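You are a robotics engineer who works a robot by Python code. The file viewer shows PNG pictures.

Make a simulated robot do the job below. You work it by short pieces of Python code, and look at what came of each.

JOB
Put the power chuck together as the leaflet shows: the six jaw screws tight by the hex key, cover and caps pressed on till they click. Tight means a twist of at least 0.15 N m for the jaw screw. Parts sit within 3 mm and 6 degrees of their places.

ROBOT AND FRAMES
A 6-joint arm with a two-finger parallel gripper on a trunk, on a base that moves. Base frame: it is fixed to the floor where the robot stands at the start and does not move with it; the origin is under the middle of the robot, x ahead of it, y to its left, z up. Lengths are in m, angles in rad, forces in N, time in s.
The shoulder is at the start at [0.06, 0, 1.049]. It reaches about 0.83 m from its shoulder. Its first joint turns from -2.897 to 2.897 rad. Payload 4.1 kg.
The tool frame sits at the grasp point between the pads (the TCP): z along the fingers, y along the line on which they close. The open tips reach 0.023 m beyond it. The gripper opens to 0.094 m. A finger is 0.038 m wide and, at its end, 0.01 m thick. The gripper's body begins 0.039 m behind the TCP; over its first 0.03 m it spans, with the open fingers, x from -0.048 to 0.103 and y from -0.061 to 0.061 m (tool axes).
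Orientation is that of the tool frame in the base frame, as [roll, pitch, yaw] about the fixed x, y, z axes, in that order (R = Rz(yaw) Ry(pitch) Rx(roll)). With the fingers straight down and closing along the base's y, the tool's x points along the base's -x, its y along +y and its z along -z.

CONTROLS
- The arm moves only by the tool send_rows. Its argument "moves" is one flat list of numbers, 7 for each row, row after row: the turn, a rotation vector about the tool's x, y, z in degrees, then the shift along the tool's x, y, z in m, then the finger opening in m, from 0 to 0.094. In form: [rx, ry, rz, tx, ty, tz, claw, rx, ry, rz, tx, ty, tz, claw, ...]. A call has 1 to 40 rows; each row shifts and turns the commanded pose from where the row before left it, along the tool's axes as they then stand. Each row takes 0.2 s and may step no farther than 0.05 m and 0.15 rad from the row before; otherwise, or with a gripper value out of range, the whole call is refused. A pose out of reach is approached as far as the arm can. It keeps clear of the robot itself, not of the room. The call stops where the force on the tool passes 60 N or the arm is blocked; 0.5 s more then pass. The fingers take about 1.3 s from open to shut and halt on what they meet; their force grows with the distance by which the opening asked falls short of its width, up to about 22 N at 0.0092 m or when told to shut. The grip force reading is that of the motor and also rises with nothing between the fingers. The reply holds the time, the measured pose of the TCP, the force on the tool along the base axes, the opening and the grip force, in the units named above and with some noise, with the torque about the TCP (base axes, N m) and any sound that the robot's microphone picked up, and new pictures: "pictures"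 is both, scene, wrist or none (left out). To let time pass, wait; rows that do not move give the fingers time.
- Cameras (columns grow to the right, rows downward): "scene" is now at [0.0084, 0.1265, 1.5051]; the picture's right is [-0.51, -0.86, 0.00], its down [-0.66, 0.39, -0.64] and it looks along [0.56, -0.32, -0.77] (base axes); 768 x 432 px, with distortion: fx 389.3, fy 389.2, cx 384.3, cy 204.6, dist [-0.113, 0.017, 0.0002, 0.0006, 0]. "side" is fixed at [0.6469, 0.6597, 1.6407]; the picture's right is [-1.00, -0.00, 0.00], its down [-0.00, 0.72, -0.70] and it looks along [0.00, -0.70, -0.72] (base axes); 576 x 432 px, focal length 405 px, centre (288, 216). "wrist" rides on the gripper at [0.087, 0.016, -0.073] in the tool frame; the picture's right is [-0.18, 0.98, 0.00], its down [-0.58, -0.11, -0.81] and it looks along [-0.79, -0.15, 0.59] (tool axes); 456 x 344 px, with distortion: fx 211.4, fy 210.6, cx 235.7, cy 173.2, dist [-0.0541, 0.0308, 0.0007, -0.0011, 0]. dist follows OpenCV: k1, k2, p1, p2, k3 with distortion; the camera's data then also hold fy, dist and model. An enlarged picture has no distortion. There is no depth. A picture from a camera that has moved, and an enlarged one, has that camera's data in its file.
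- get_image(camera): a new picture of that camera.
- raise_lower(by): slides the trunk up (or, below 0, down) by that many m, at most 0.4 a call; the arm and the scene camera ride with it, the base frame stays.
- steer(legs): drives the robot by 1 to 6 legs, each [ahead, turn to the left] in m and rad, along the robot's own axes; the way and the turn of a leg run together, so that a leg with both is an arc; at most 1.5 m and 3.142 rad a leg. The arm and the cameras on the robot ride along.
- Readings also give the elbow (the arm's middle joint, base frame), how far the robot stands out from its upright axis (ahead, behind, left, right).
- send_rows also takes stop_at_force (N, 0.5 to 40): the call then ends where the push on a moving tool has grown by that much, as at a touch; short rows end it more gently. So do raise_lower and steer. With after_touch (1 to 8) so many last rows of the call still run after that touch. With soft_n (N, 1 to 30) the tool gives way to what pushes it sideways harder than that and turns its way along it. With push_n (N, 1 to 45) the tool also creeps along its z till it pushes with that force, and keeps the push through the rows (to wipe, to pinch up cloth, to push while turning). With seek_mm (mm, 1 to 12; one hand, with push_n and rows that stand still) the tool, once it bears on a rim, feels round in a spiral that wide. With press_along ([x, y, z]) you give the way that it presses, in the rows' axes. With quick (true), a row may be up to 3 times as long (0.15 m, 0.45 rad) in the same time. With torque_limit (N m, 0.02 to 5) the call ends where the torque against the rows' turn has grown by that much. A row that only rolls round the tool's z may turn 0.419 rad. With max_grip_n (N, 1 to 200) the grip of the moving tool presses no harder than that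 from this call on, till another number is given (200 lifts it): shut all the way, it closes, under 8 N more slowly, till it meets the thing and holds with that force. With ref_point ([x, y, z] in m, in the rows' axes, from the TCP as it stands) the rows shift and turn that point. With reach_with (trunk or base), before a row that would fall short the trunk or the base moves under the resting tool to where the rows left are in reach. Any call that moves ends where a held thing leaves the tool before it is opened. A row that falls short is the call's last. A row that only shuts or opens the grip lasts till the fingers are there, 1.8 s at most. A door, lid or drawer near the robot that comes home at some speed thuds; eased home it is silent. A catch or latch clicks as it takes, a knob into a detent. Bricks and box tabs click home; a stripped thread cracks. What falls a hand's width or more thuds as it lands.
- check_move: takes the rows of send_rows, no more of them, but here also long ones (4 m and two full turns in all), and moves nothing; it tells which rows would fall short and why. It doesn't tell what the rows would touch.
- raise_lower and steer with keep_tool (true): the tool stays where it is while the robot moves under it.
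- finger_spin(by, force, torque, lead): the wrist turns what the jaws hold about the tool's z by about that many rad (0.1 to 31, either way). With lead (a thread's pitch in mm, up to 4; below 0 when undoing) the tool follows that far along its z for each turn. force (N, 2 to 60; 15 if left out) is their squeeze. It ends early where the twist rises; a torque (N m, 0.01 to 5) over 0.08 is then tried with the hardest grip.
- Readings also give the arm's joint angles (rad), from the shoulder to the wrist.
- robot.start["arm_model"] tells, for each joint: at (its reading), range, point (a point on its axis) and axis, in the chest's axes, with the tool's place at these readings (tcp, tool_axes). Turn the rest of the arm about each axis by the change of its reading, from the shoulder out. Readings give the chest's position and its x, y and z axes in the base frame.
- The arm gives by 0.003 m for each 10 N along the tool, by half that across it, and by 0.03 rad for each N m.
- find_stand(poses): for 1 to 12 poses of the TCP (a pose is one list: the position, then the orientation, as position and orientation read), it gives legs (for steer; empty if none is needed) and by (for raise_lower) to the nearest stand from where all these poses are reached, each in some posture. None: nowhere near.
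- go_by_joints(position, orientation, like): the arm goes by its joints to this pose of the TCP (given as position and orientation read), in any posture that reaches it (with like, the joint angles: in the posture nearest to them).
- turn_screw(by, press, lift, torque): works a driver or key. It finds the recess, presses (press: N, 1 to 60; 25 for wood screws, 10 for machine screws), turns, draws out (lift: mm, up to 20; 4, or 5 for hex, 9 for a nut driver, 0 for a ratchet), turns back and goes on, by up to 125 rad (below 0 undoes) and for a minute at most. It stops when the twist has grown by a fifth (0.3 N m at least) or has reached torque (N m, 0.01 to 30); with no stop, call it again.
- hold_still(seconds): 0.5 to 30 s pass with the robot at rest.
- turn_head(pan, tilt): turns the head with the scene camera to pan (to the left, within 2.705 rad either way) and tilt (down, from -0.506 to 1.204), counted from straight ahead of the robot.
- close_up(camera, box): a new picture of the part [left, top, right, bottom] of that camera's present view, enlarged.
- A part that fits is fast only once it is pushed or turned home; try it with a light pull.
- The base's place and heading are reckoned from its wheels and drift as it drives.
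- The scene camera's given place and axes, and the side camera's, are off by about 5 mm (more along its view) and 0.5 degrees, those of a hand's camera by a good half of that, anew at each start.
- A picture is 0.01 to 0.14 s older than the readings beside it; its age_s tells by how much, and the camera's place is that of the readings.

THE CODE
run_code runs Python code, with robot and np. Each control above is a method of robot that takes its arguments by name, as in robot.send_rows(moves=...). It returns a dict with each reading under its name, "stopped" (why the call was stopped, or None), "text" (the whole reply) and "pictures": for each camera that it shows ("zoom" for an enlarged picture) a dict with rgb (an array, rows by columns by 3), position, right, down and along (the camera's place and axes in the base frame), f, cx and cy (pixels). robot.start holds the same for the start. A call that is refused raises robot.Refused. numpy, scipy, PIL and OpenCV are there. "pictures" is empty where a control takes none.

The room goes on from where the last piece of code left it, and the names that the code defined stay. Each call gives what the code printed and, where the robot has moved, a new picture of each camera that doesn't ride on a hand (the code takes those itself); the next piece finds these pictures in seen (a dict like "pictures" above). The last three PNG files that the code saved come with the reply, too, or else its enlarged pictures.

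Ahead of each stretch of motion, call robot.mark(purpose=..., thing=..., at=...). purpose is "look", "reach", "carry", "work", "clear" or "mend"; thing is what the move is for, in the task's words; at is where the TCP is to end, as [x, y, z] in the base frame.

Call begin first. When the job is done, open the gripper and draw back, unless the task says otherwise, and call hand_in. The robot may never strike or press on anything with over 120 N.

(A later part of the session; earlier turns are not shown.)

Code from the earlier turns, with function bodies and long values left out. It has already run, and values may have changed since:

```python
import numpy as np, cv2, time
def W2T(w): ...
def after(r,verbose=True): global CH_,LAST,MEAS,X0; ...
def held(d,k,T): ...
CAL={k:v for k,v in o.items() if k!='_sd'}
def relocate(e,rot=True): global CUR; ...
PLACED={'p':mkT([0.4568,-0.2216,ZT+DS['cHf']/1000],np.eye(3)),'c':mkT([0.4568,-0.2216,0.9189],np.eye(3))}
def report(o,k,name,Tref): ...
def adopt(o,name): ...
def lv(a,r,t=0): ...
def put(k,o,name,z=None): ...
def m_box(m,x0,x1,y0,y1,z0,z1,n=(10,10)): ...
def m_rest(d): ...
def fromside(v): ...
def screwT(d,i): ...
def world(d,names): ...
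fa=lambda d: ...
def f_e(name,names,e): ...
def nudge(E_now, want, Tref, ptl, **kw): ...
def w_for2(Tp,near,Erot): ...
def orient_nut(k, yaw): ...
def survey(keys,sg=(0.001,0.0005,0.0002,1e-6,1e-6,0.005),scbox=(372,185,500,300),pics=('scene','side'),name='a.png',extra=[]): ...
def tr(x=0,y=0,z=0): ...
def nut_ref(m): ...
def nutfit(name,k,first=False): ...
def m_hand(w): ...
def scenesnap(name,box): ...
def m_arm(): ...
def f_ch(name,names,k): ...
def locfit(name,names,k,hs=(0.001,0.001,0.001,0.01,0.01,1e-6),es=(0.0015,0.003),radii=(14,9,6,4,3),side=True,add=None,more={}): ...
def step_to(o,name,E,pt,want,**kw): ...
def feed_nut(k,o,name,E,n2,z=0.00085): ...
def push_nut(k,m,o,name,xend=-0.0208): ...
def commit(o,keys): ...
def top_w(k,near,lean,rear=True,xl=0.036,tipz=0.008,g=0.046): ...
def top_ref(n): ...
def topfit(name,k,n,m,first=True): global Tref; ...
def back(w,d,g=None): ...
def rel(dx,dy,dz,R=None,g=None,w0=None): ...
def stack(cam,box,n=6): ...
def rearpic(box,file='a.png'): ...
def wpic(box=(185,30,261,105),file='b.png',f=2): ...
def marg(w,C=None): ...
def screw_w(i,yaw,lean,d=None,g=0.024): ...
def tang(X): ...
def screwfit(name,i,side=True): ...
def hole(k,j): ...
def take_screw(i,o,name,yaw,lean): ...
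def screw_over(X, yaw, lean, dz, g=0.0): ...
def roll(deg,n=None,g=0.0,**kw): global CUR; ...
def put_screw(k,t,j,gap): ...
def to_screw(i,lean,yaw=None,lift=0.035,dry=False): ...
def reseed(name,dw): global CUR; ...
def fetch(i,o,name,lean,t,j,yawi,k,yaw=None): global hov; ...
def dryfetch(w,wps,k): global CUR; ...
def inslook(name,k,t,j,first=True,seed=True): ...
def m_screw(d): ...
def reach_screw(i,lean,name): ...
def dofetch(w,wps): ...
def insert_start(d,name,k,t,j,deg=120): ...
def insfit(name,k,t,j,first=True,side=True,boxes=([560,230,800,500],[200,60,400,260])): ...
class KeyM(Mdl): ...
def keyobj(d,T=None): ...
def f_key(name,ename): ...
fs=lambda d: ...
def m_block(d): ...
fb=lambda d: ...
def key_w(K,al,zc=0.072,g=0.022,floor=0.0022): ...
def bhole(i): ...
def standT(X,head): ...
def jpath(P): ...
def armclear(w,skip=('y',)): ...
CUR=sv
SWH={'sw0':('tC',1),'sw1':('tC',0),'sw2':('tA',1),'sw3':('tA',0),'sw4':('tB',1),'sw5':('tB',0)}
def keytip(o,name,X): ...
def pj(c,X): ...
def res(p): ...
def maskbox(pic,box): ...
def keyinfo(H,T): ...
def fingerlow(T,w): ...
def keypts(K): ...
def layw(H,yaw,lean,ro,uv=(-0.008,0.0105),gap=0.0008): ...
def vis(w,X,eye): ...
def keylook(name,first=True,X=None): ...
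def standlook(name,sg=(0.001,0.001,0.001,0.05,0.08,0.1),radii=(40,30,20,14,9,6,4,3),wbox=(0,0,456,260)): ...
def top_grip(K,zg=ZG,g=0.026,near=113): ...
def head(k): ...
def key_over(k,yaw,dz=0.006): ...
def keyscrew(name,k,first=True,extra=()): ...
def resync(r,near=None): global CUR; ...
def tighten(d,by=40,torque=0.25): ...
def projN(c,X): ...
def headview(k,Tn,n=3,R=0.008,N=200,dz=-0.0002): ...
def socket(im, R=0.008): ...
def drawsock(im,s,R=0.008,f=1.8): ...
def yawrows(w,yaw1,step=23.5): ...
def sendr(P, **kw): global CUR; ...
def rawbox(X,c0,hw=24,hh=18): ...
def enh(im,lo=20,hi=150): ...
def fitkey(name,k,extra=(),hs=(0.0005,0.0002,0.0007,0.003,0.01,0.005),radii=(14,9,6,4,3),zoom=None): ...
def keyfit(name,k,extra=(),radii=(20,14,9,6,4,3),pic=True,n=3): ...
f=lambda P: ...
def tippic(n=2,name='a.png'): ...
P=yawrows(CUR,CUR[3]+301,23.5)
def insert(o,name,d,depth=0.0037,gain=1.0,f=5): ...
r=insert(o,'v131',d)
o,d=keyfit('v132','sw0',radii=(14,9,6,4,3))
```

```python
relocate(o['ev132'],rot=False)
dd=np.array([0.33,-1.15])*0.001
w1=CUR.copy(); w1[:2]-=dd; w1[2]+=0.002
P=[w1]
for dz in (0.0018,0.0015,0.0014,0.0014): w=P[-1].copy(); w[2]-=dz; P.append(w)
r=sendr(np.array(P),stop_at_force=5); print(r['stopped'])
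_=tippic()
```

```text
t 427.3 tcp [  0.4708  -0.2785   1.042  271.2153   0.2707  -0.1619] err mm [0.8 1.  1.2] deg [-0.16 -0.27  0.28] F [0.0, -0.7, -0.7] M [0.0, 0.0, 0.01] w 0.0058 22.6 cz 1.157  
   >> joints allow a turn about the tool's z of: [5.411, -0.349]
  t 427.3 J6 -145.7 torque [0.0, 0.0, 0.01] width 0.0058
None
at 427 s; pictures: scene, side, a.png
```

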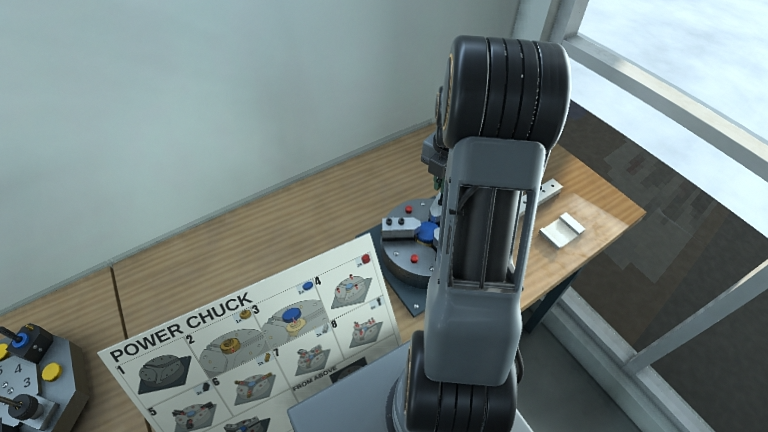

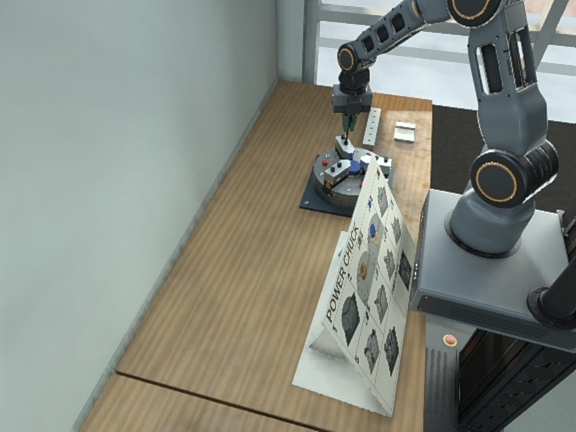

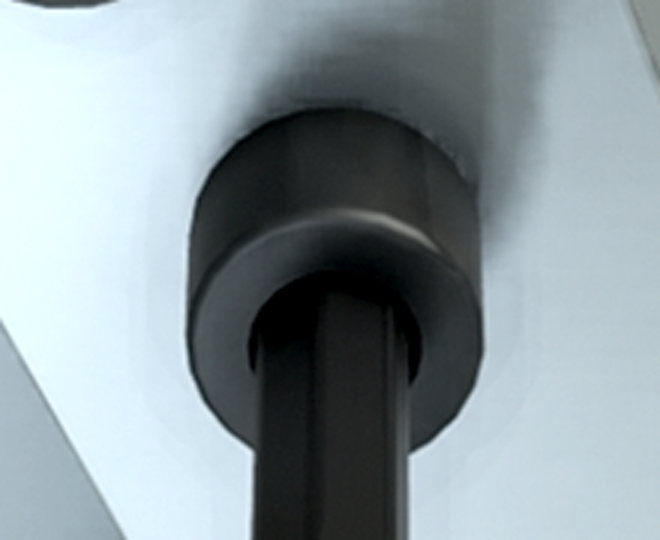

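```python
def turnrows(steps):
    P=np.tile(CUR,(len(steps),1)); P[:,3]=CUR[3]-np.cumsum(steps); return P
y0=CUR[3]
r=sendr(turnrows([20]*5+[12,8]+[4.5]*33),torque_limit=0.08); print(r['stopped'],'turned',y0-CUR[3])
_=tippic()
```

```text
t 435.7 tcp [ 0.471  -0.279   1.042   3.0048 -0.1069  0.6376] err mm [0.9 0.6 1.2] deg [ 0.64  0.11 -0.01] F [1.3, -0.3, -0.1] M [-0.02, -0.05, 0.02] w 0.0058 21.6 cz 1.157  
   >> joints allow a turn about the tool's z of: [0.873, -5.061]
  t 435.7 J6 122.0 torque [-0.02, -0.05, 0.02] width 0.0058
None turned 268.5
at 436 s; pictures: scene, side, a.png
```

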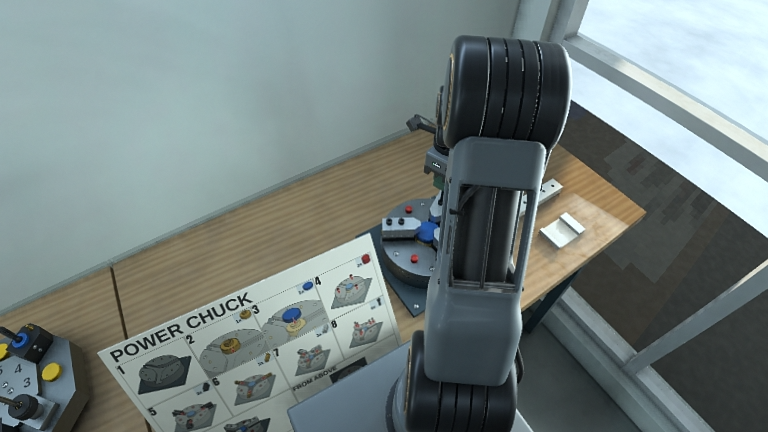

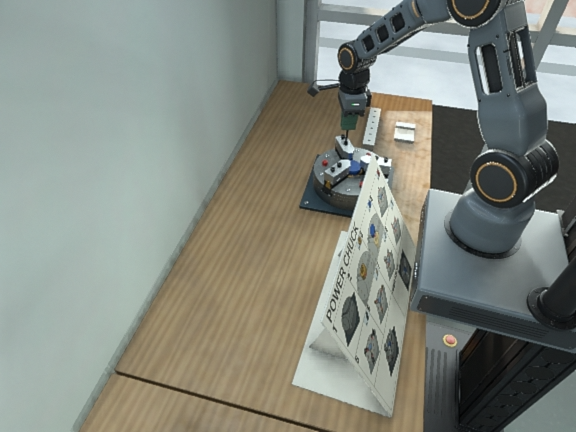

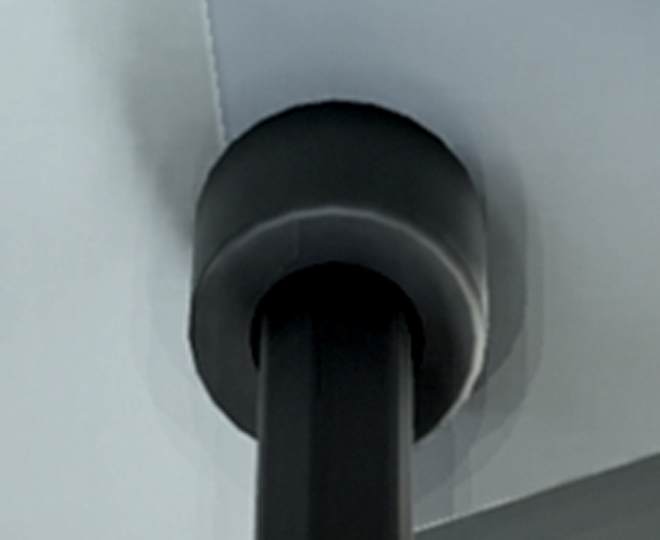

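```python
y0=CUR[3]
r=sendr(turnrows([5.7]*7),torque_limit=0.08); print(r['stopped'],'turned',y0-CUR[3])
o,d=keyfit('v133','sw0',radii=(14,9,6,4,3))
```

```text
t 438.4 tcp [  0.4722  -0.2783   1.0425 -35.0771   0.3085   0.3364] err mm [2.3 1.  1.8] deg [ 0.34 -0.31 -0.37] F [0.1, 0.3, 0.1] M [-0.02, -0.02, 0.03] w 0.0058 22.0 cz 1.157 STOP: stopped in row 7: the torque grew by the amount asked; the commanded pose is now the measured one
   >> joints allow a turn about the tool's z of: [0.175, -5.76] | stopped in row 7: the torque grew by the amount asked; the commanded pose is now the measured one
  t 438.4 J6 160.4 torque [-0.02, -0.02, 0.03] width 0.0058
stopped in row 7: the torque grew by the amount asked; the commanded pose is now the measured one turned 38.445468053278226
fit: ['772/839 med0.42', '1143/1205 med0.36', '107/138 med0.71']
e [ 0.77 -0.48 -0.05] [ 0.27 -0.21 -0.31] in hand tip [-1.1   0.08 73.89] axis [-0.18 -0.27] roll -0.1
tip-target mm [ 0.04 -0.07 -3.38] tang -0.01 rad 0.07 tilt [ 0.02 -0.02] head 144.8
sw0 r 58.8; tC r 100.5; 
gaps {'sw0': 0.26}
at 438 s; pictures: scene, side, a.png, b.png
```

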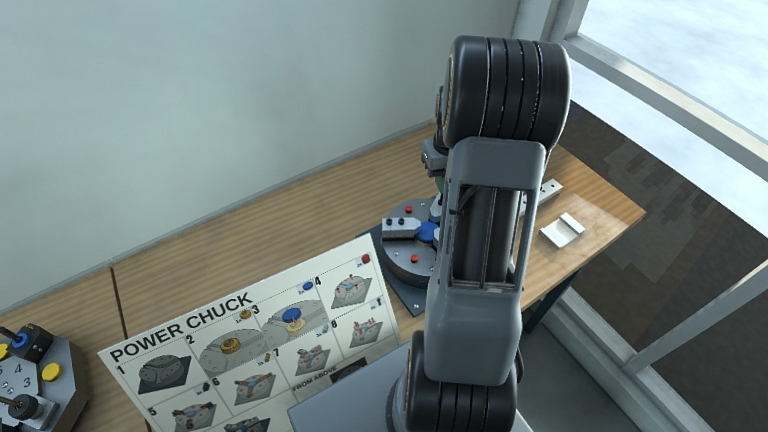

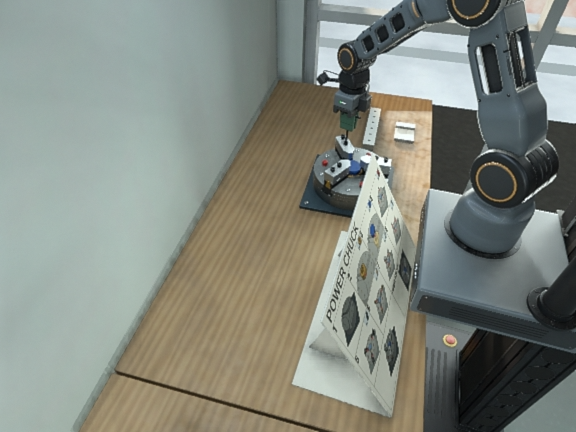

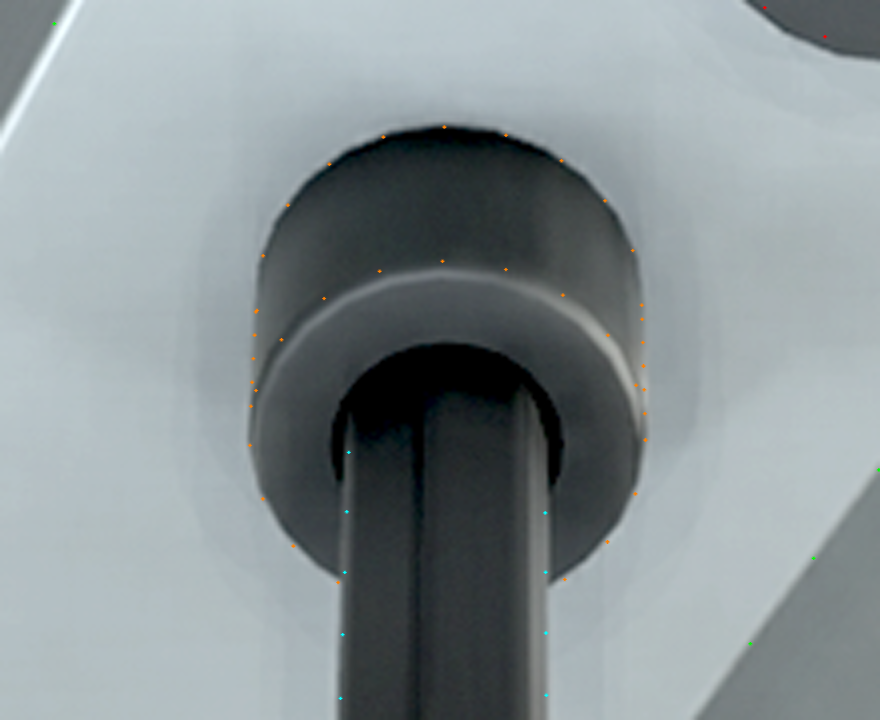

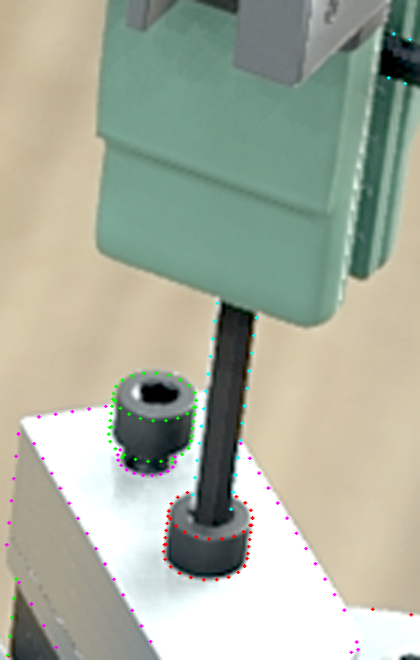

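```python
r=sendr(turnrows([1.5,1.5,0,0,0])); print(r['text'])
_=tippic()
```

```text
t 439.4 tcp [  0.4723  -0.2795   1.0425 -38.0008   0.1493   0.2538] err mm [ 2.4 -0.1  1.8] deg [ 0.25 -0.15 -0.44] F [-0.1, -0.5, 0.4] M [-0.06, -0.01, 0.1] w 0.0058 21.9 cz 1.157  
   >> mean force: [-0.1, 0.18, 0.12] | joints allow a turn about the tool's z of: [0.175, -5.76]
  t 439.4 J6 163.4 torque [-0.06, -0.01, 0.1] width 0.0058
t: 439.4
position: [0.4712, -0.2773, 1.0415]
orientation: [-3.137, 0.004, -0.664]
contact_force: [-0.1, -0.5, 0.4]
mean force: [-0.1, 0.18, 0.12]
torque: [-0.06, -0.01, 0.1]
gripper_width: 0.0058
gripper_force: 21.9
joint angles: [0.63, 0.438, 0.0, 1.895, 0.003, 0.813, 2.852]
elbow: [0.3173, -0.0579, 1.4263]
joints allow a turn about the tool's z of: [0.175, -5.76]
trunk travel left (down, up): [-0.588, 0.002]
robot x, y, heading: [0.1627, 0.0956, -0.323]
stands out: [0.516, 0.258, 0.268, 0.325]
chest position: [0.1619, 0.0928, 1.157]
chest axes: [[0.9488, -0.3158, 0.0], [0.3158, 0.9488, 0.0], [0.0, 0.0, 1.0]]
head pan, tilt: [-0.529, 0.873]
at 439 s; pictures: scene, side, a.png
```

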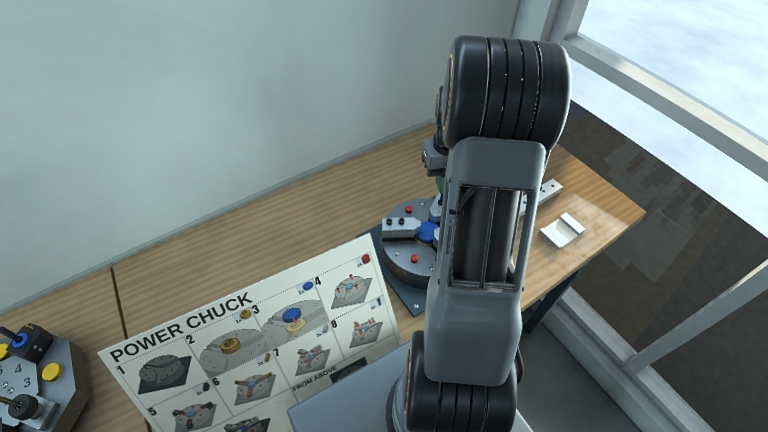

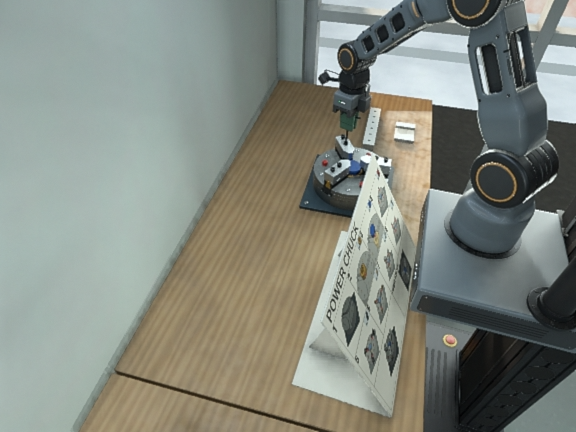

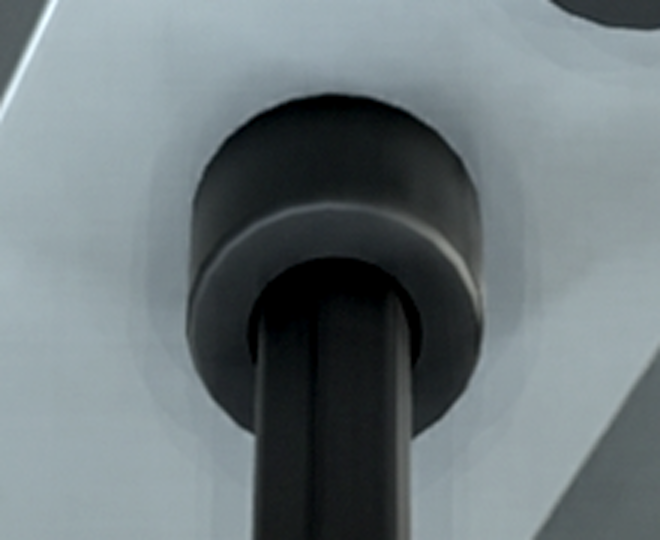

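```python
r=sendr(turnrows([1.6,1.6,0,0])); 
_=tippic()
```

```text
t 440.3 tcp [  0.4732  -0.2796   1.0423 -41.2009   0.1456   0.2533] err mm [ 3.2 -0.2  1.6] deg [ 0.25 -0.15 -0.44] F [-0.1, -0.3, 0.0] M [0.03, 0.01, 0.13] w 0.0058 21.9 cz 1.157  
   >> mean force: [-0.19, -0.61, 0.9] | joints allow a turn about the tool's z of: [0.0, -5.934]
  t 440.3 J6 166.7 torque [0.03, 0.01, 0.13] width 0.0058
at 440 s; pictures: scene, side, a.png
```

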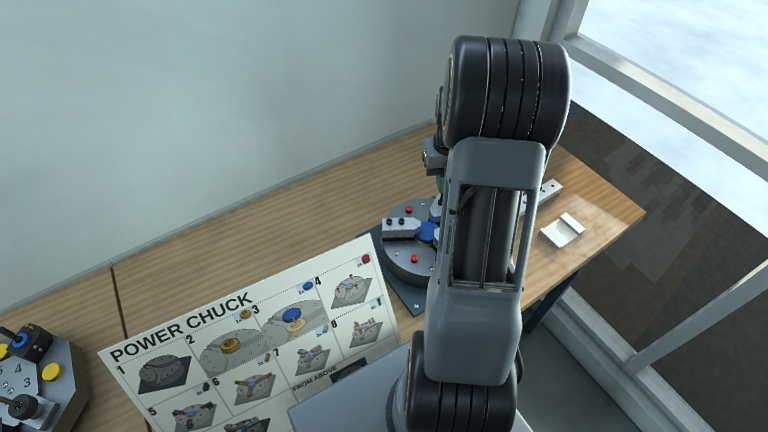

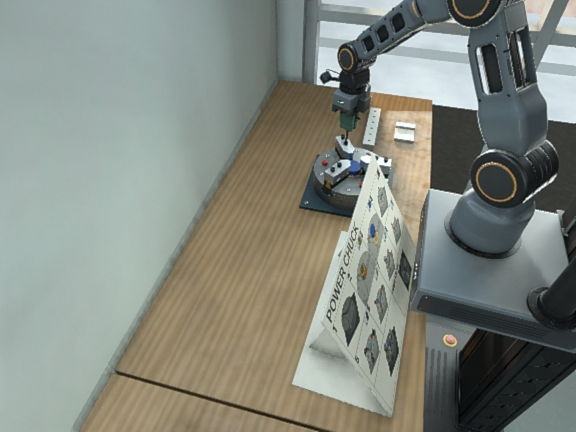

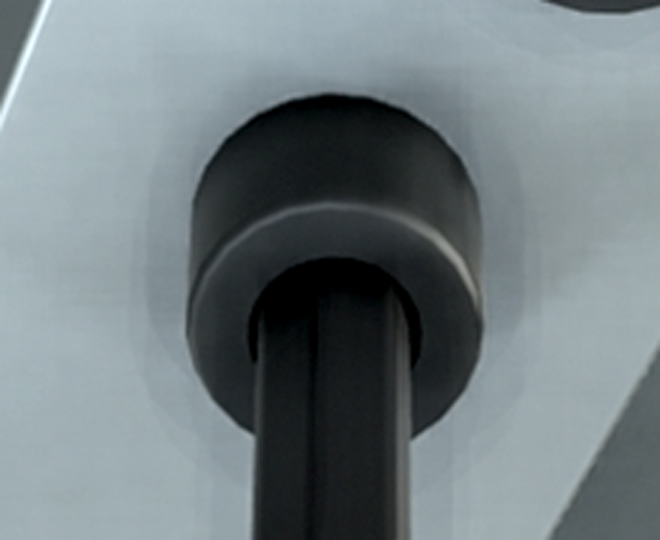

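```python
relocate(o['ev133'],rot=False)
def tipz(w=None):
    return held(CAL,'y',W2T(CUR if w is None else w))[1][2,3]
def rebite(k,back,dyaw,hover=0.0012,shift=(0,0),up=0.0045):
    w=CUR.copy(); P=[]
    w[3]+=back; P.append(w.copy()); y1=w[3]+dyaw
    zh=CUR[2]+head(k)[2]-tipz()          # TCP height with the tip level with the head
    w[2]=zh+0.002; P.append(w.copy())
    w[2]=zh+up; w[3]+=7; P.append(w.copy())
    R_=yawrows(w,y1-7,23.5); P+=list(R_); w=R_[-1].copy()
    w[3]=y1; w[2]=zh+(up+hover)/2; w[:2]+=shift; P.append(w.copy()); w[2]=zh+hover; P.append(w.copy())
    return sendr(np.array(P))
r=rebite('sw0',11,60)
o,d=keyfit('v134','sw0',('sw1',),radii=(14,9,6,4,3))
```

```text
t 442.0 tcp [ 0.472  -0.2789  1.0462 29.6926 -0.0846  0.4496] err mm [1.1 0.7 0.9] deg [ 0.45  0.08 -0.34] F [0.1, 0.7, -0.4] M [0.05, 0.01, 0.0] w 0.0058 22.1 cz 1.157  
   >> joints allow a turn about the tool's z of: [1.222, -4.538]
  t 442.0 J6 95.8 torque [0.05, 0.01, 0.0] width 0.0058
fit: ['890/967 med0.41', '1131/1190 med0.37', '115/139 med0.33']
e [ 0.94 -0.82  0.37] [ 0.34  0.15 -0.23] in hand tip [-1.11  0.04 73.85] axis [-0.05 -0.27] roll -0.1
tip-target mm [ 0.31 -0.07  0.87] tang 0.21 rad 0.24 tilt [-0.14 -0.16] head -150.5
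sw0 r 58.8; tC r 100.4; sw1 r 84.9; 
gaps {'sw0': 0.21, 'sw1': 4.9}
at 442 s; pictures: scene, side, a.png, b.png
```

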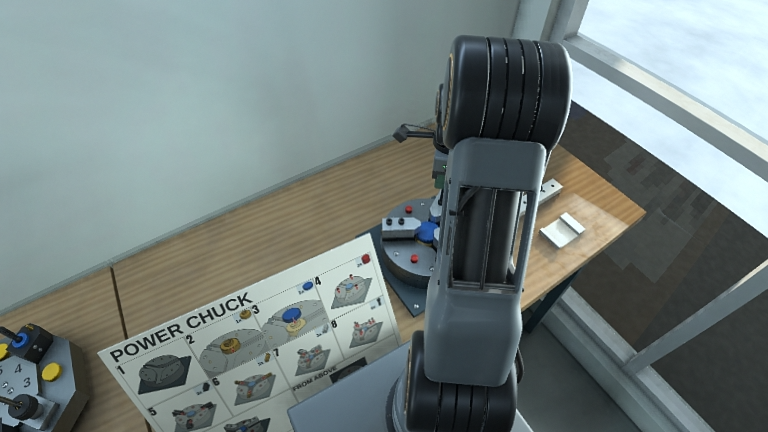

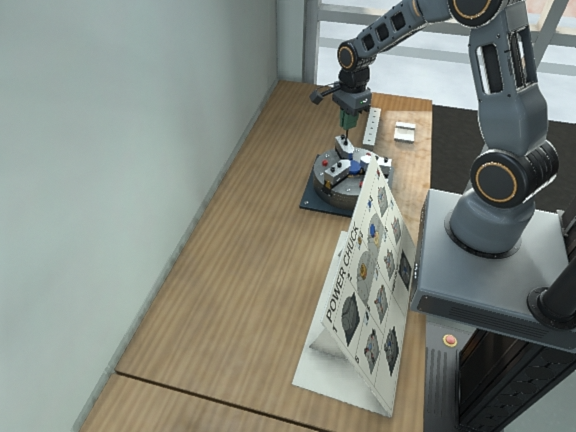

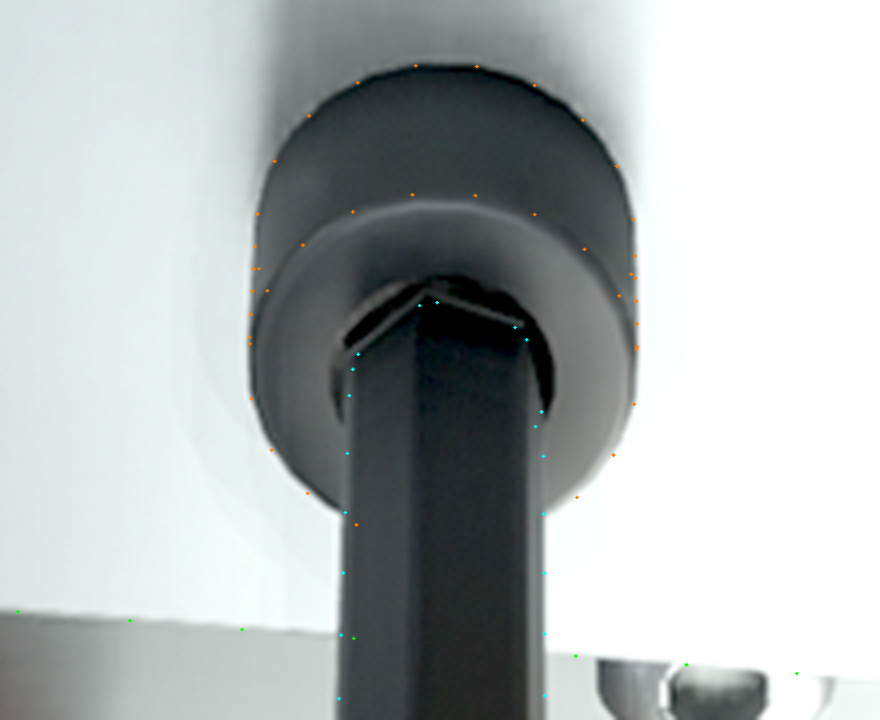

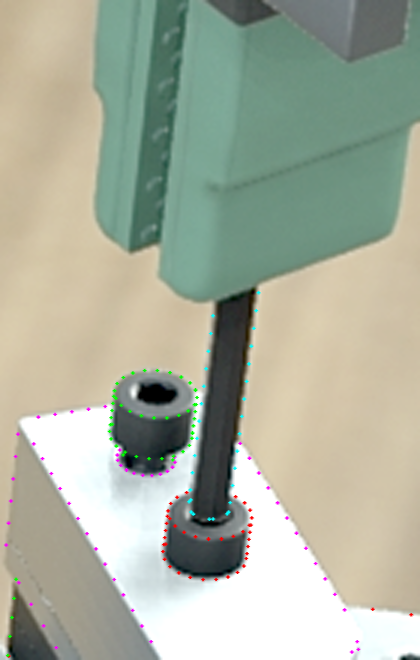

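```python
def enter(o,name,d,depth=0.0037,f=5):
    relocate(o['e'+name],rot=False)
    w=CUR.copy(); c=-d[:2]*(1.0 if np.linalg.norm(d[:2])>0.0004 else 0.5); P=[]
    w[:2]+=c; w[2]-=max(d[2]-0.0006,0)*0.7; P.append(w.copy())
    z1=CUR[2]-d[2]-depth
    for z in np.linspace(w[2],z1,4)[1:]: w[2]=z; P.append(w.copy())
    return sendr(np.array(P),stop_at_force=f)
r=enter(o,'v134',d); print(r['stopped'])
if not r['stopped']:
    y0=CUR[3]; r=sendr(turnrows([5,4,3,0]))
    while r['torque'][2]<0.21 and y0-CUR[3]<55:
        r=sendr(turnrows([2,2,0])); print('   at',y0-CUR[3],r['torque'][2])
_=tippic()
```

```text
t 443.1 tcp [ 0.4713 -0.2775  1.0437 29.5124 -0.1009  0.2331] err mm [0.1 0.8 3.4] deg [ 0.23  0.1  -0.16] F [0.4, -0.9, 0.9] M [-0.02, -0.04, 0.0] w 0.0058 22.0 cz 1.1571  
   >> joints allow a turn about the tool's z of: [1.222, -4.538]
  t 443.1 J6 95.9 torque [-0.02, -0.04, 0.0] width 0.0058
None
t 444.1 tcp [ 0.4717 -0.2794  1.0421 17.8159 -0.0395  0.3615] err mm [ 0.6 -1.1  1.8] deg [ 0.36  0.04 -0.46] F [0.6, -0.7, 1.2] M [0.01, 0.02, 0.11] w 0.0058 22.7 cz 1.157  
   >> joints allow a turn about the tool's z of: [1.047, -4.887]
  t 444.1 J6 107.6 torque [0.01, 0.02, 0.11] width 0.0058
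t 444.8 tcp [ 0.4716 -0.2787  1.0425 13.9386 -0.3689  0.4688] err mm [ 0.5 -0.4  2.1] deg [ 0.47  0.37 -0.59] F [1.6, 1.5, 1.1] M [0.09, -0.08, 0.07] w 0.0058 21.8 cz 1.157  
   >> joints allow a turn about the tool's z of: [1.047, -4.887]
  t 444.8 J6 110.9 torque [0.09, -0.08, 0.07] width 0.0058
   at 16.0 0.07
t 445.5 tcp [ 0.472  -0.2788  1.0426  9.691  -0.1263  0.483 ] err mm [ 0.9 -0.5  2.3] deg [ 0.48  0.12 -0.34] F [1.8, 0.3, 0.1] M [-0.01, -0.01, 0.16] w 0.0058 22.0 cz 1.157  
   >> joints allow a turn about the tool's z of: [0.873, -4.887]
  t 445.5 J6 115.2 torque [-0.01, -0.01, 0.16] width 0.0058
   at 20.0 0.16
t 446.3 tcp [ 0.4719 -0.2787  1.0422  5.9903 -0.3512  0.2509] err mm [ 0.8 -0.4  1.9] deg [ 0.25  0.35 -0.64] F [0.7, -0.9, -0.1] M [-0.05, -0.02, 0.14] w 0.0058 22.6 cz 1.157  
   >> joints allow a turn about the tool's z of: [0.873, -5.061]
  t 446.3 J6 118.9 torque [-0.05, -0.02, 0.14] width 0.0058
   at 24.0 0.14
t 447.0 tcp [ 0.4711 -0.2795  1.0422  1.9131 -0.134   0.668 ] err mm [-0.1 -1.1  1.8] deg [ 0.67  0.13 -0.56] F [1.7, 1.3, -0.1] M [0.01, -0.11, 0.18] w 0.0058 21.7 cz 1.157  
   >> joints allow a turn about the tool's z of: [0.873, -5.061]
  t 447.0 J6 122.8 torque [0.01, -0.11, 0.18] width 0.0058
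   at 28.0 0.18
t 447.7 tcp [ 0.4715 -0.2781  1.0414 -2.1877 -0.0064  0.3588] err mm [0.4 0.2 1. ] deg [ 0.36  0.   -0.46] F [1.0, 0.4, 0.4] M [-0.03, -0.01, 0.2] w 0.0058 21.8 cz 1.157  
   >> joints allow a turn about the tool's z of: [0.698, -5.236]
  t 447.7 J6 127.4 torque [-0.03, -0.01, 0.2] width 0.0058
   at 32.0 0.2
t 448.4 tcp [ 0.4708 -0.2799  1.042  -6.1069 -0.3901  0.3634] err mm [-0.3 -1.6  1.7] deg [ 0.37  0.39 -0.54] F [3.0, -0.6, 0.1] M [-0.01, -0.08, 0.23] w 0.0058 21.6 cz 1.157  
   >> joints allow a turn about the tool's z of: [0.698, -5.236]
  t 448.4 J6 130.8 torque [-0.01, -0.08, 0.23] width 0.0058
   at 36.0 0.23
at 448 s; pictures: scene, side, a.png
```

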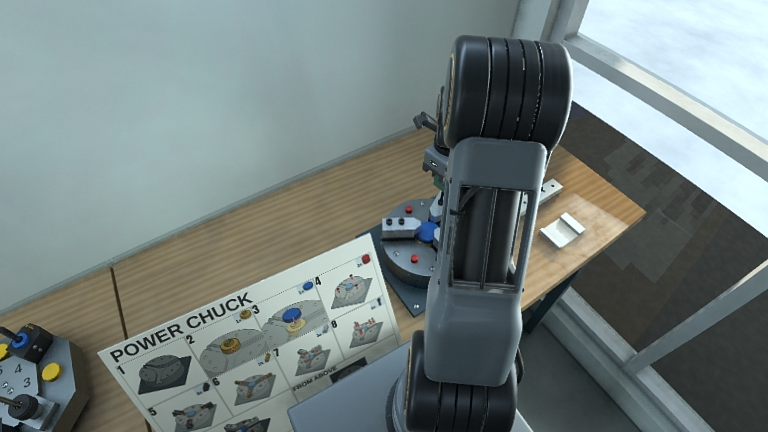

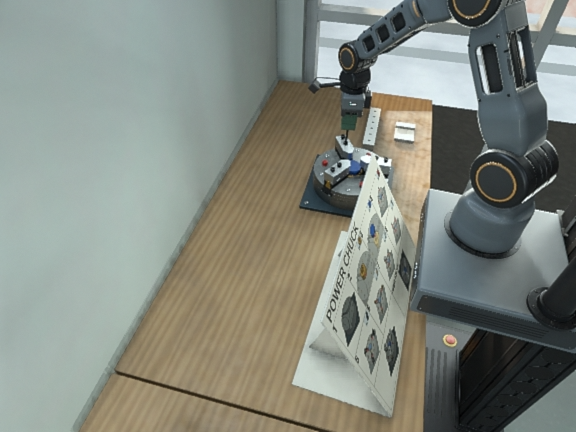

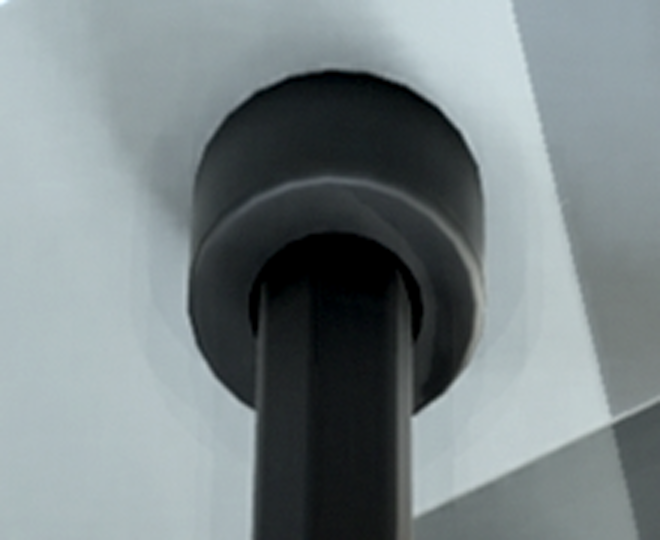

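```python
TQ={'sw0':0.23}
def nextscrew(k0,k1,yaw1,back=15,hover=0.0012,shift=(0,0),clear_=0.005):
    w=CUR.copy(); P=[]
    w[3]+=back/2; P.append(w.copy()); w[3]+=back/2; P.append(w.copy())
    z0=CUR[2]+head(k0)[2]-tipz(); z1=CUR[2]+head(k1)[2]-tipz(); dxy=(head(k1)-head(k0))[:2]+shift
    ztop=max([z0,z1]+[CUR[2]+head(j)[2]-tipz() for j in ('sw0','sw1','sw2','sw3','sw4','sw5') if SWH[j][0] in (SWH[k0][0],SWH[k1][0])])+clear_
    w[2]=z0+0.003; P.append(w.copy())
    n=max(3,int(np.ceil(np.linalg.norm(dxy)/0.028))+1); s=np.linspace(0,1,n+1)[1:]; s=s*s*(3-2*s); xy0=w[:2].copy(); sg=np.sign(yaw1-w[3])
    w[2]=ztop; w[3]+=6*sg; P.append(w.copy())
    for a in s: w[:2]=xy0+a*dxy; w[3]+=8*sg; P.append(w.copy())
    R_=yawrows(w,yaw1-7*sg,23.5); P+=list(R_); w=R_[-1].copy()
    w[3]=yaw1; w[2]=(ztop+z1+hover)/2; P.append(w.copy()); w[2]=z1+hover; P.append(w.copy())
    robot.mark(purpose='reach',thing='jaw screw',at=list(w[:3]))
    return sendr(np.array(P))
print(CUR,tipz()-head('sw0')[2])
r=nextscrew('sw0','sw1',256.0,shift=np.array([-0.0007,0]))
o,d=keyfit('v135','sw1',('sw0',),radii=(30,20,14,9,6,4,3))
```

```text
[ 0.4711 -0.2783  1.0404 -6.6455  0.      0.      0.    ] -0.0036984114478338936
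t 452.3 tcp [  0.4762  -0.3049   1.052  256.2015   0.2987  -0.2186] err mm [-0.2 -1.2  2. ] deg [-0.22 -0.3  -0.2 ] F [0.6, 0.2, -0.2] M [0.01, -0.05, 0.01] w 0.0058 22.3 cz 1.157  
   >> joints allow a turn about the tool's z of: [5.236, -0.698]
  t 452.3 J6 -132.2 torque [0.01, -0.05, 0.01] width 0.0058
fit: ['771/850 med0.44', '1154/1225 med0.36', '136/153 med0.39']
e [ 1.77  0.67 -0.12] [-0.17 -0.31 -0.17] in hand tip [-0.6  -0.16 74.9 ] axis [-0.38 -0.17] roll -0.0
tip-target mm [-0.84 -0.34  0.31] tang -0.88 rad -0.19 tilt [ 0.34 -0.01] head 76.2
sw1 r 85.1; tC r 100.7; sw0 r 59.1; 
gaps {'sw1': 4.91, 'sw0': 0.15}
at 452 s; pictures: scene, side, a.png, b.png
```

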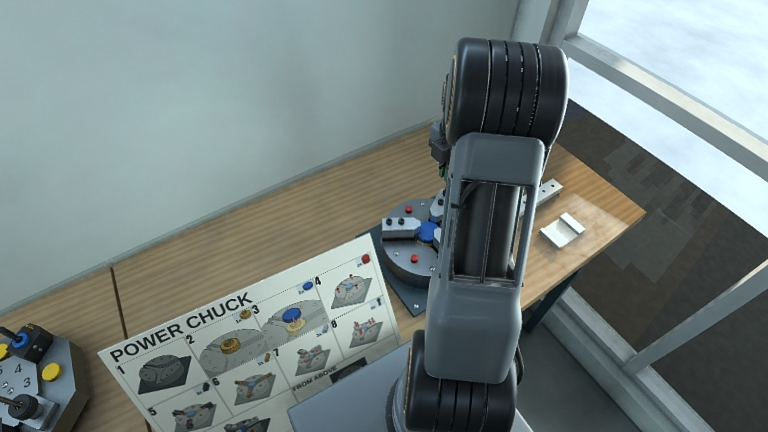

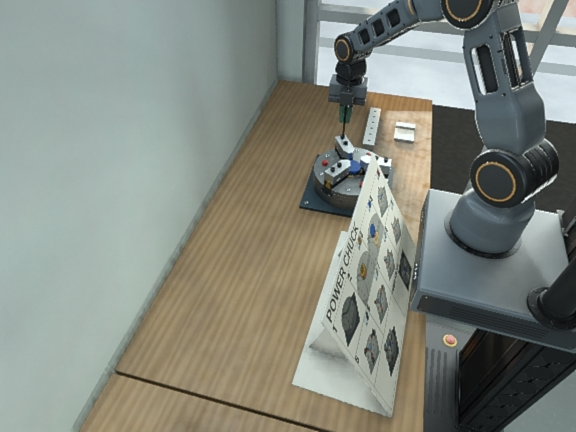

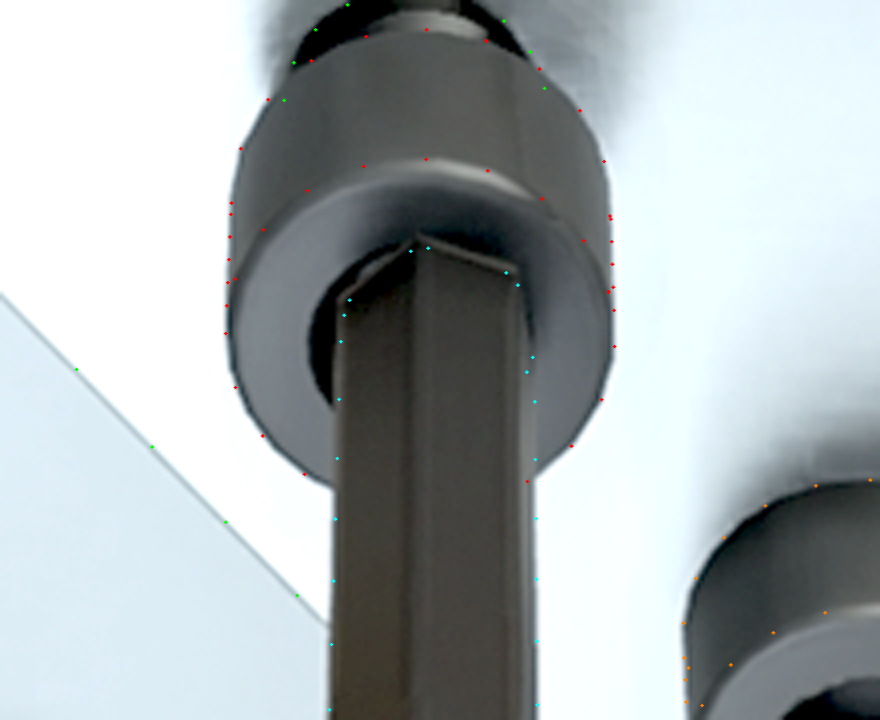

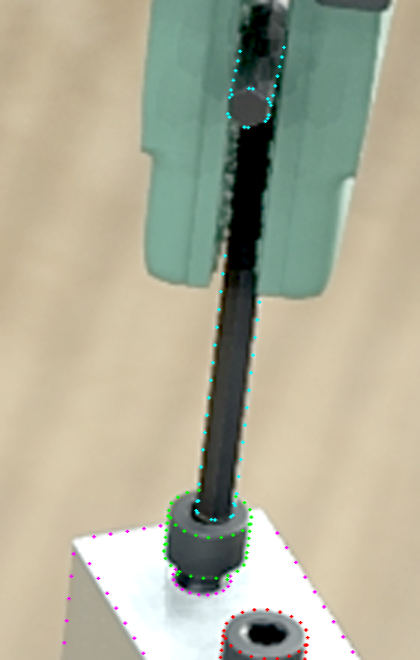

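```python
def hop(o,name,d,corr,depth=0.0037,f=5,up=0.002):
    relocate(o['e'+name],rot=False)
    w=CUR.copy(); zh=CUR[2]-d[2]; w[:2]+=corr; w[2]=zh+up; P=[w.copy()]
    for z in (0.0004,-0.001,-0.0024,-depth): w[2]=zh+z; P.append(w.copy())
    return sendr(np.array(P),stop_at_force=f)
tg=tang(head('sw1'))[:2]
robot.mark(purpose='work',thing='jaw screw',at=list(CUR[:3]-[0,0,0.004]))
r=hop(o,'v135',d,np.array([0.0008,0.0006])+tg*0.0005); print(r['stopped'])
_=tippic()
```

```text
t 453.6 tcp [  0.4767  -0.3033   1.047  256.1066   0.2748  -0.1283] err mm [0.2 1.  0.9] deg [-0.13 -0.27 -0.11] F [1.3, -0.9, 0.2] M [-0.06, -0.02, -0.04] w 0.0058 21.8 cz 1.157  
   >> joints allow a turn about the tool's z of: [5.236, -0.698]
  t 453.6 J6 -131.9 torque [-0.06, -0.02, -0.04] width 0.0058
None
at 454 s; pictures: scene, side, a.png
```

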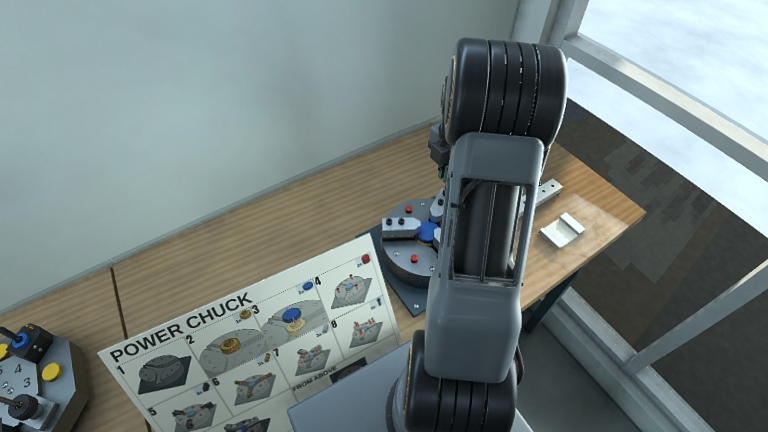

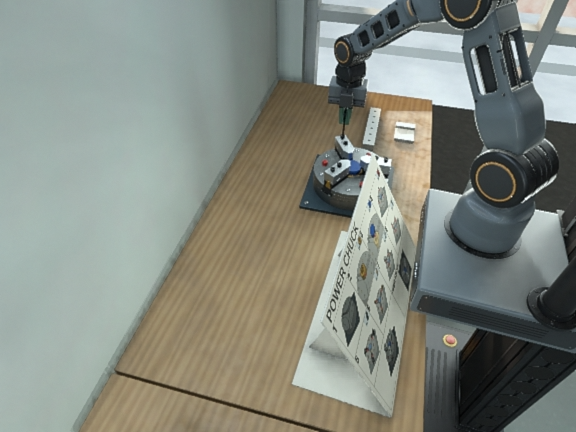

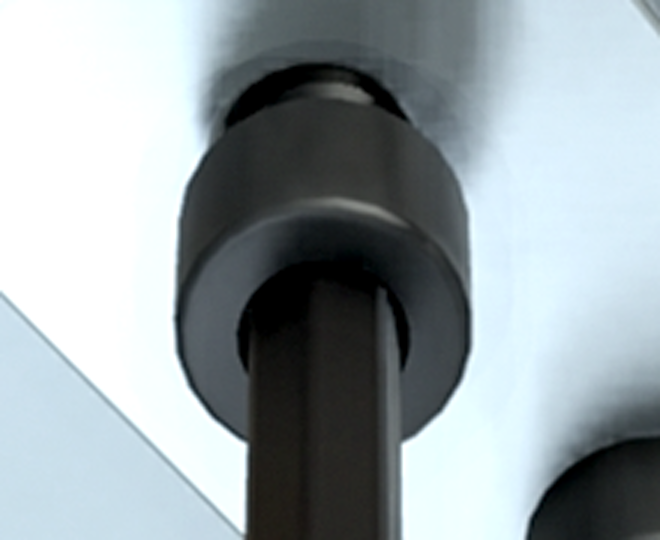

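```python
VN=[135]
def newname(): VN[0]+=1; return 'v%d'%VN[0]
def J6(): return np.degrees(LAST['joint angles'][-1])
def stroke(k,lim=0.1,step=23.0,end=160.0):
    tot=end-J6(); n=int(np.ceil(tot/step)); y0=CUR[3]
    r=sendr(turnrows([tot/n]*n),torque_limit=lim); did=y0-CUR[3]
    PLACED[k]=PLACED[k].copy(); PLACED[k][2,3]-=min(0.00125*(did-5)/360,max(PLACED[k][2,3]-hole(*SWH[k])[2]-0.00015,0))
    print('  stroke',round(did,1),r['stopped']); return r
r=stroke('sw1')
if not r['stopped']:
    r=rebite('sw1',5,300,hover=0.0015); nm=newname(); o,d=keyfit(nm,'sw1',radii=(20,14,9,6,4,3))
```

```text
t 456.7 tcp [  0.4773  -0.3037   1.0472 -35.6878  -0.0687  -0.1276] err mm [0.8 0.6 1.1] deg [-0.13  0.07 -0.21] F [-0.2, -2.8, 0.2] M [-0.19, 0.07, 0.01] w 0.0058 22.2 cz 1.157  
   >> joints allow a turn about the tool's z of: [0.175, -5.76]
  t 456.7 J6 160.2 torque [-0.19, 0.07, 0.01] width 0.0058
  stroke 291.9 None
t 460.6 tcp [  0.4775  -0.3039   1.0508 269.2722   0.338    0.0061] err mm [1.  0.5 0.5] deg [ 0.01 -0.34 -0.17] F [0.2, -0.1, -0.2] M [0.0, -0.02, -0.01] w 0.0058 22.2 cz 1.157  
   >> joints allow a turn about the tool's z of: [5.411, -0.349]
  t 460.6 J6 -145.2 torque [0.0, -0.02, -0.01] width 0.0058
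fit: ['767/827 med0.43', '1154/1227 med0.36', '130/176 med0.72']
e [0.75 0.16 0.03] [-0.02 -0.24 -0.11] in hand tip [-0.82  0.08 74.52] axis [-0.27 -0.15] roll -0.0
tip-target mm [ 0.36 -0.18  1.93] tang 0.19 rad 0.35 tilt [0.17 0.03] head 89.2
sw1 r 84.9; tC r 100.5; 
gaps {'sw1': 3.91}
at 461 s; pictures: scene, side, a.png, b.png
```

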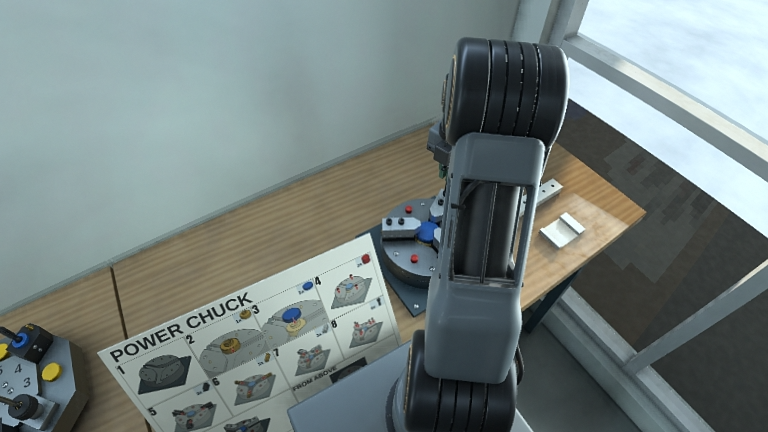

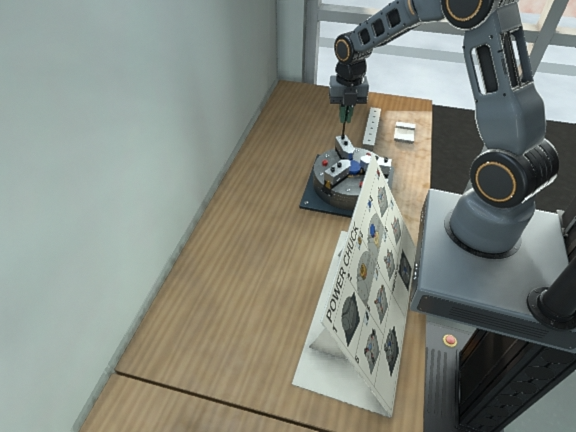

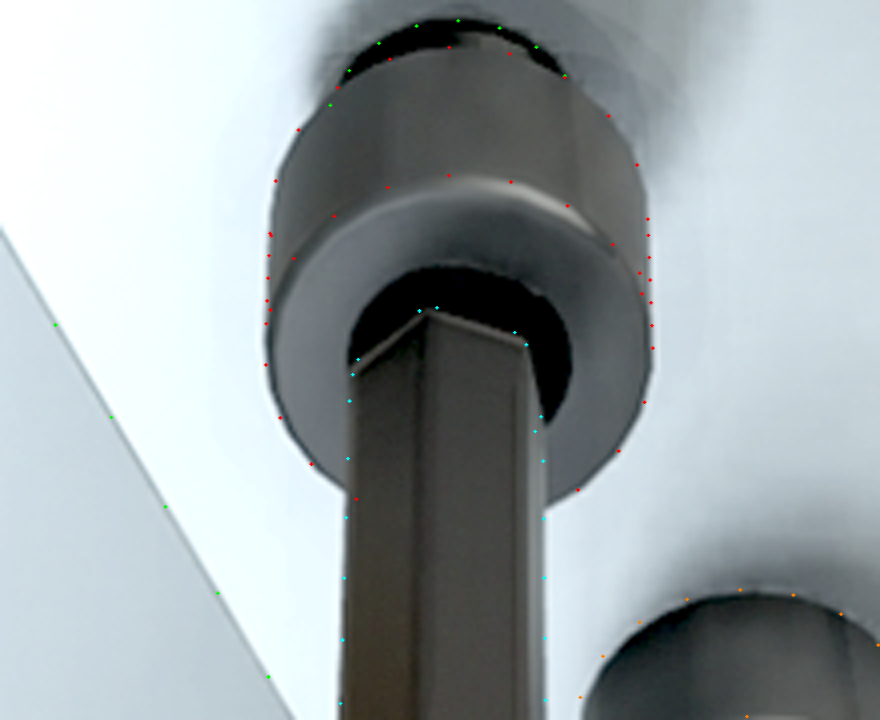

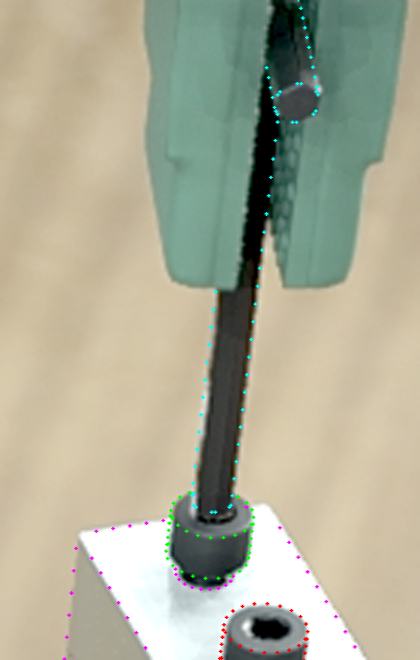

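```python
def gap(k): return (PLACED[k][2,3]-hole(*SWH[k])[2])*1000
def enter(o,name,d,depth=0.0037,f=5,gain=None):
    relocate(o['e'+name],rot=False)
    n=np.linalg.norm(d[:2]); gain=gain if gain is not None else (0.5 if n<0.0005 else 0.8)
    w=CUR.copy(); P=[]
    w[:2]-=d[:2]*gain; w[2]-=max(d[2]-0.0005,0)*0.8; P.append(w.copy())
    z1=CUR[2]-d[2]-depth
    for z in np.linspace(w[2],z1,4)[1:]: w[2]=z; P.append(w.copy())
    return sendr(np.array(P),stop_at_force=f)
def cycles(k,n):
    global o,d,nm
    for i in range(n):
        if np.linalg.norm(d[:2])>0.0009: print('tip off'); return 'off'
        r=enter(o,nm,d)
        if r['stopped']: print('entry stopped'); nm=newname(); o,d=keyfit(nm,k,radii=(14,9,6,4,3)); return 'rim'
        r=stroke(k)
        if r['stopped']: tippic(); return 'seat'
        r=rebite(k,5,300,hover=0.0015); nm=newname(); o,d=keyfit(nm,k,radii=(20,14,9,6,4,3))
    return 'ok'
_after=after
def after(r,*a,**k):
    import io,contextlib
    b=io.StringIO()
    with contextlib.redirect_stdout(b): x=_after(r,*a,**k)
    s=b.getvalue().split('\n')[0]; print(s[:200])
    if 'sound' in r or 'heard' in r['text']: print(r['text'])
    return x
print(cycles('sw1',3))
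```

```text
t 461.9 tcp [  0.478   -0.3035   1.0507 269.2518   0.3823   0.0025] err mm [0.4 0.8 1.1] deg [ 0.   -0.38 -0.15] F [0.8, -0.8, 0.7] M [-0.01, 0.0, 0.02] w 0.0058 22.3 cz 1.157 STOP: stopped in row 4: 
  t 461.9 J6 -145.2 torque [-0.01, 0.0, 0.02] width 0.0058
entry stopped
fit: ['763/825 med0.42', '1154/1226 med0.36', '123/174 med0.71']
e [0.78 1.18 0.39] [-0.03 -0.24 -0.12] in hand tip [-0.93  0.09 74.52] axis [-0.16 -0.21] roll -0.1
tip-target mm [ 0.49 -0.05  0.91] tang 0.38 rad 0.32 tilt [ 0.23 -0.08] head 89.2
sw1 r 84.9; tC r 100.6; 
gaps {'sw1': 3.85}
rim
at 462 s; pictures: scene, side, a.png, b.png
```

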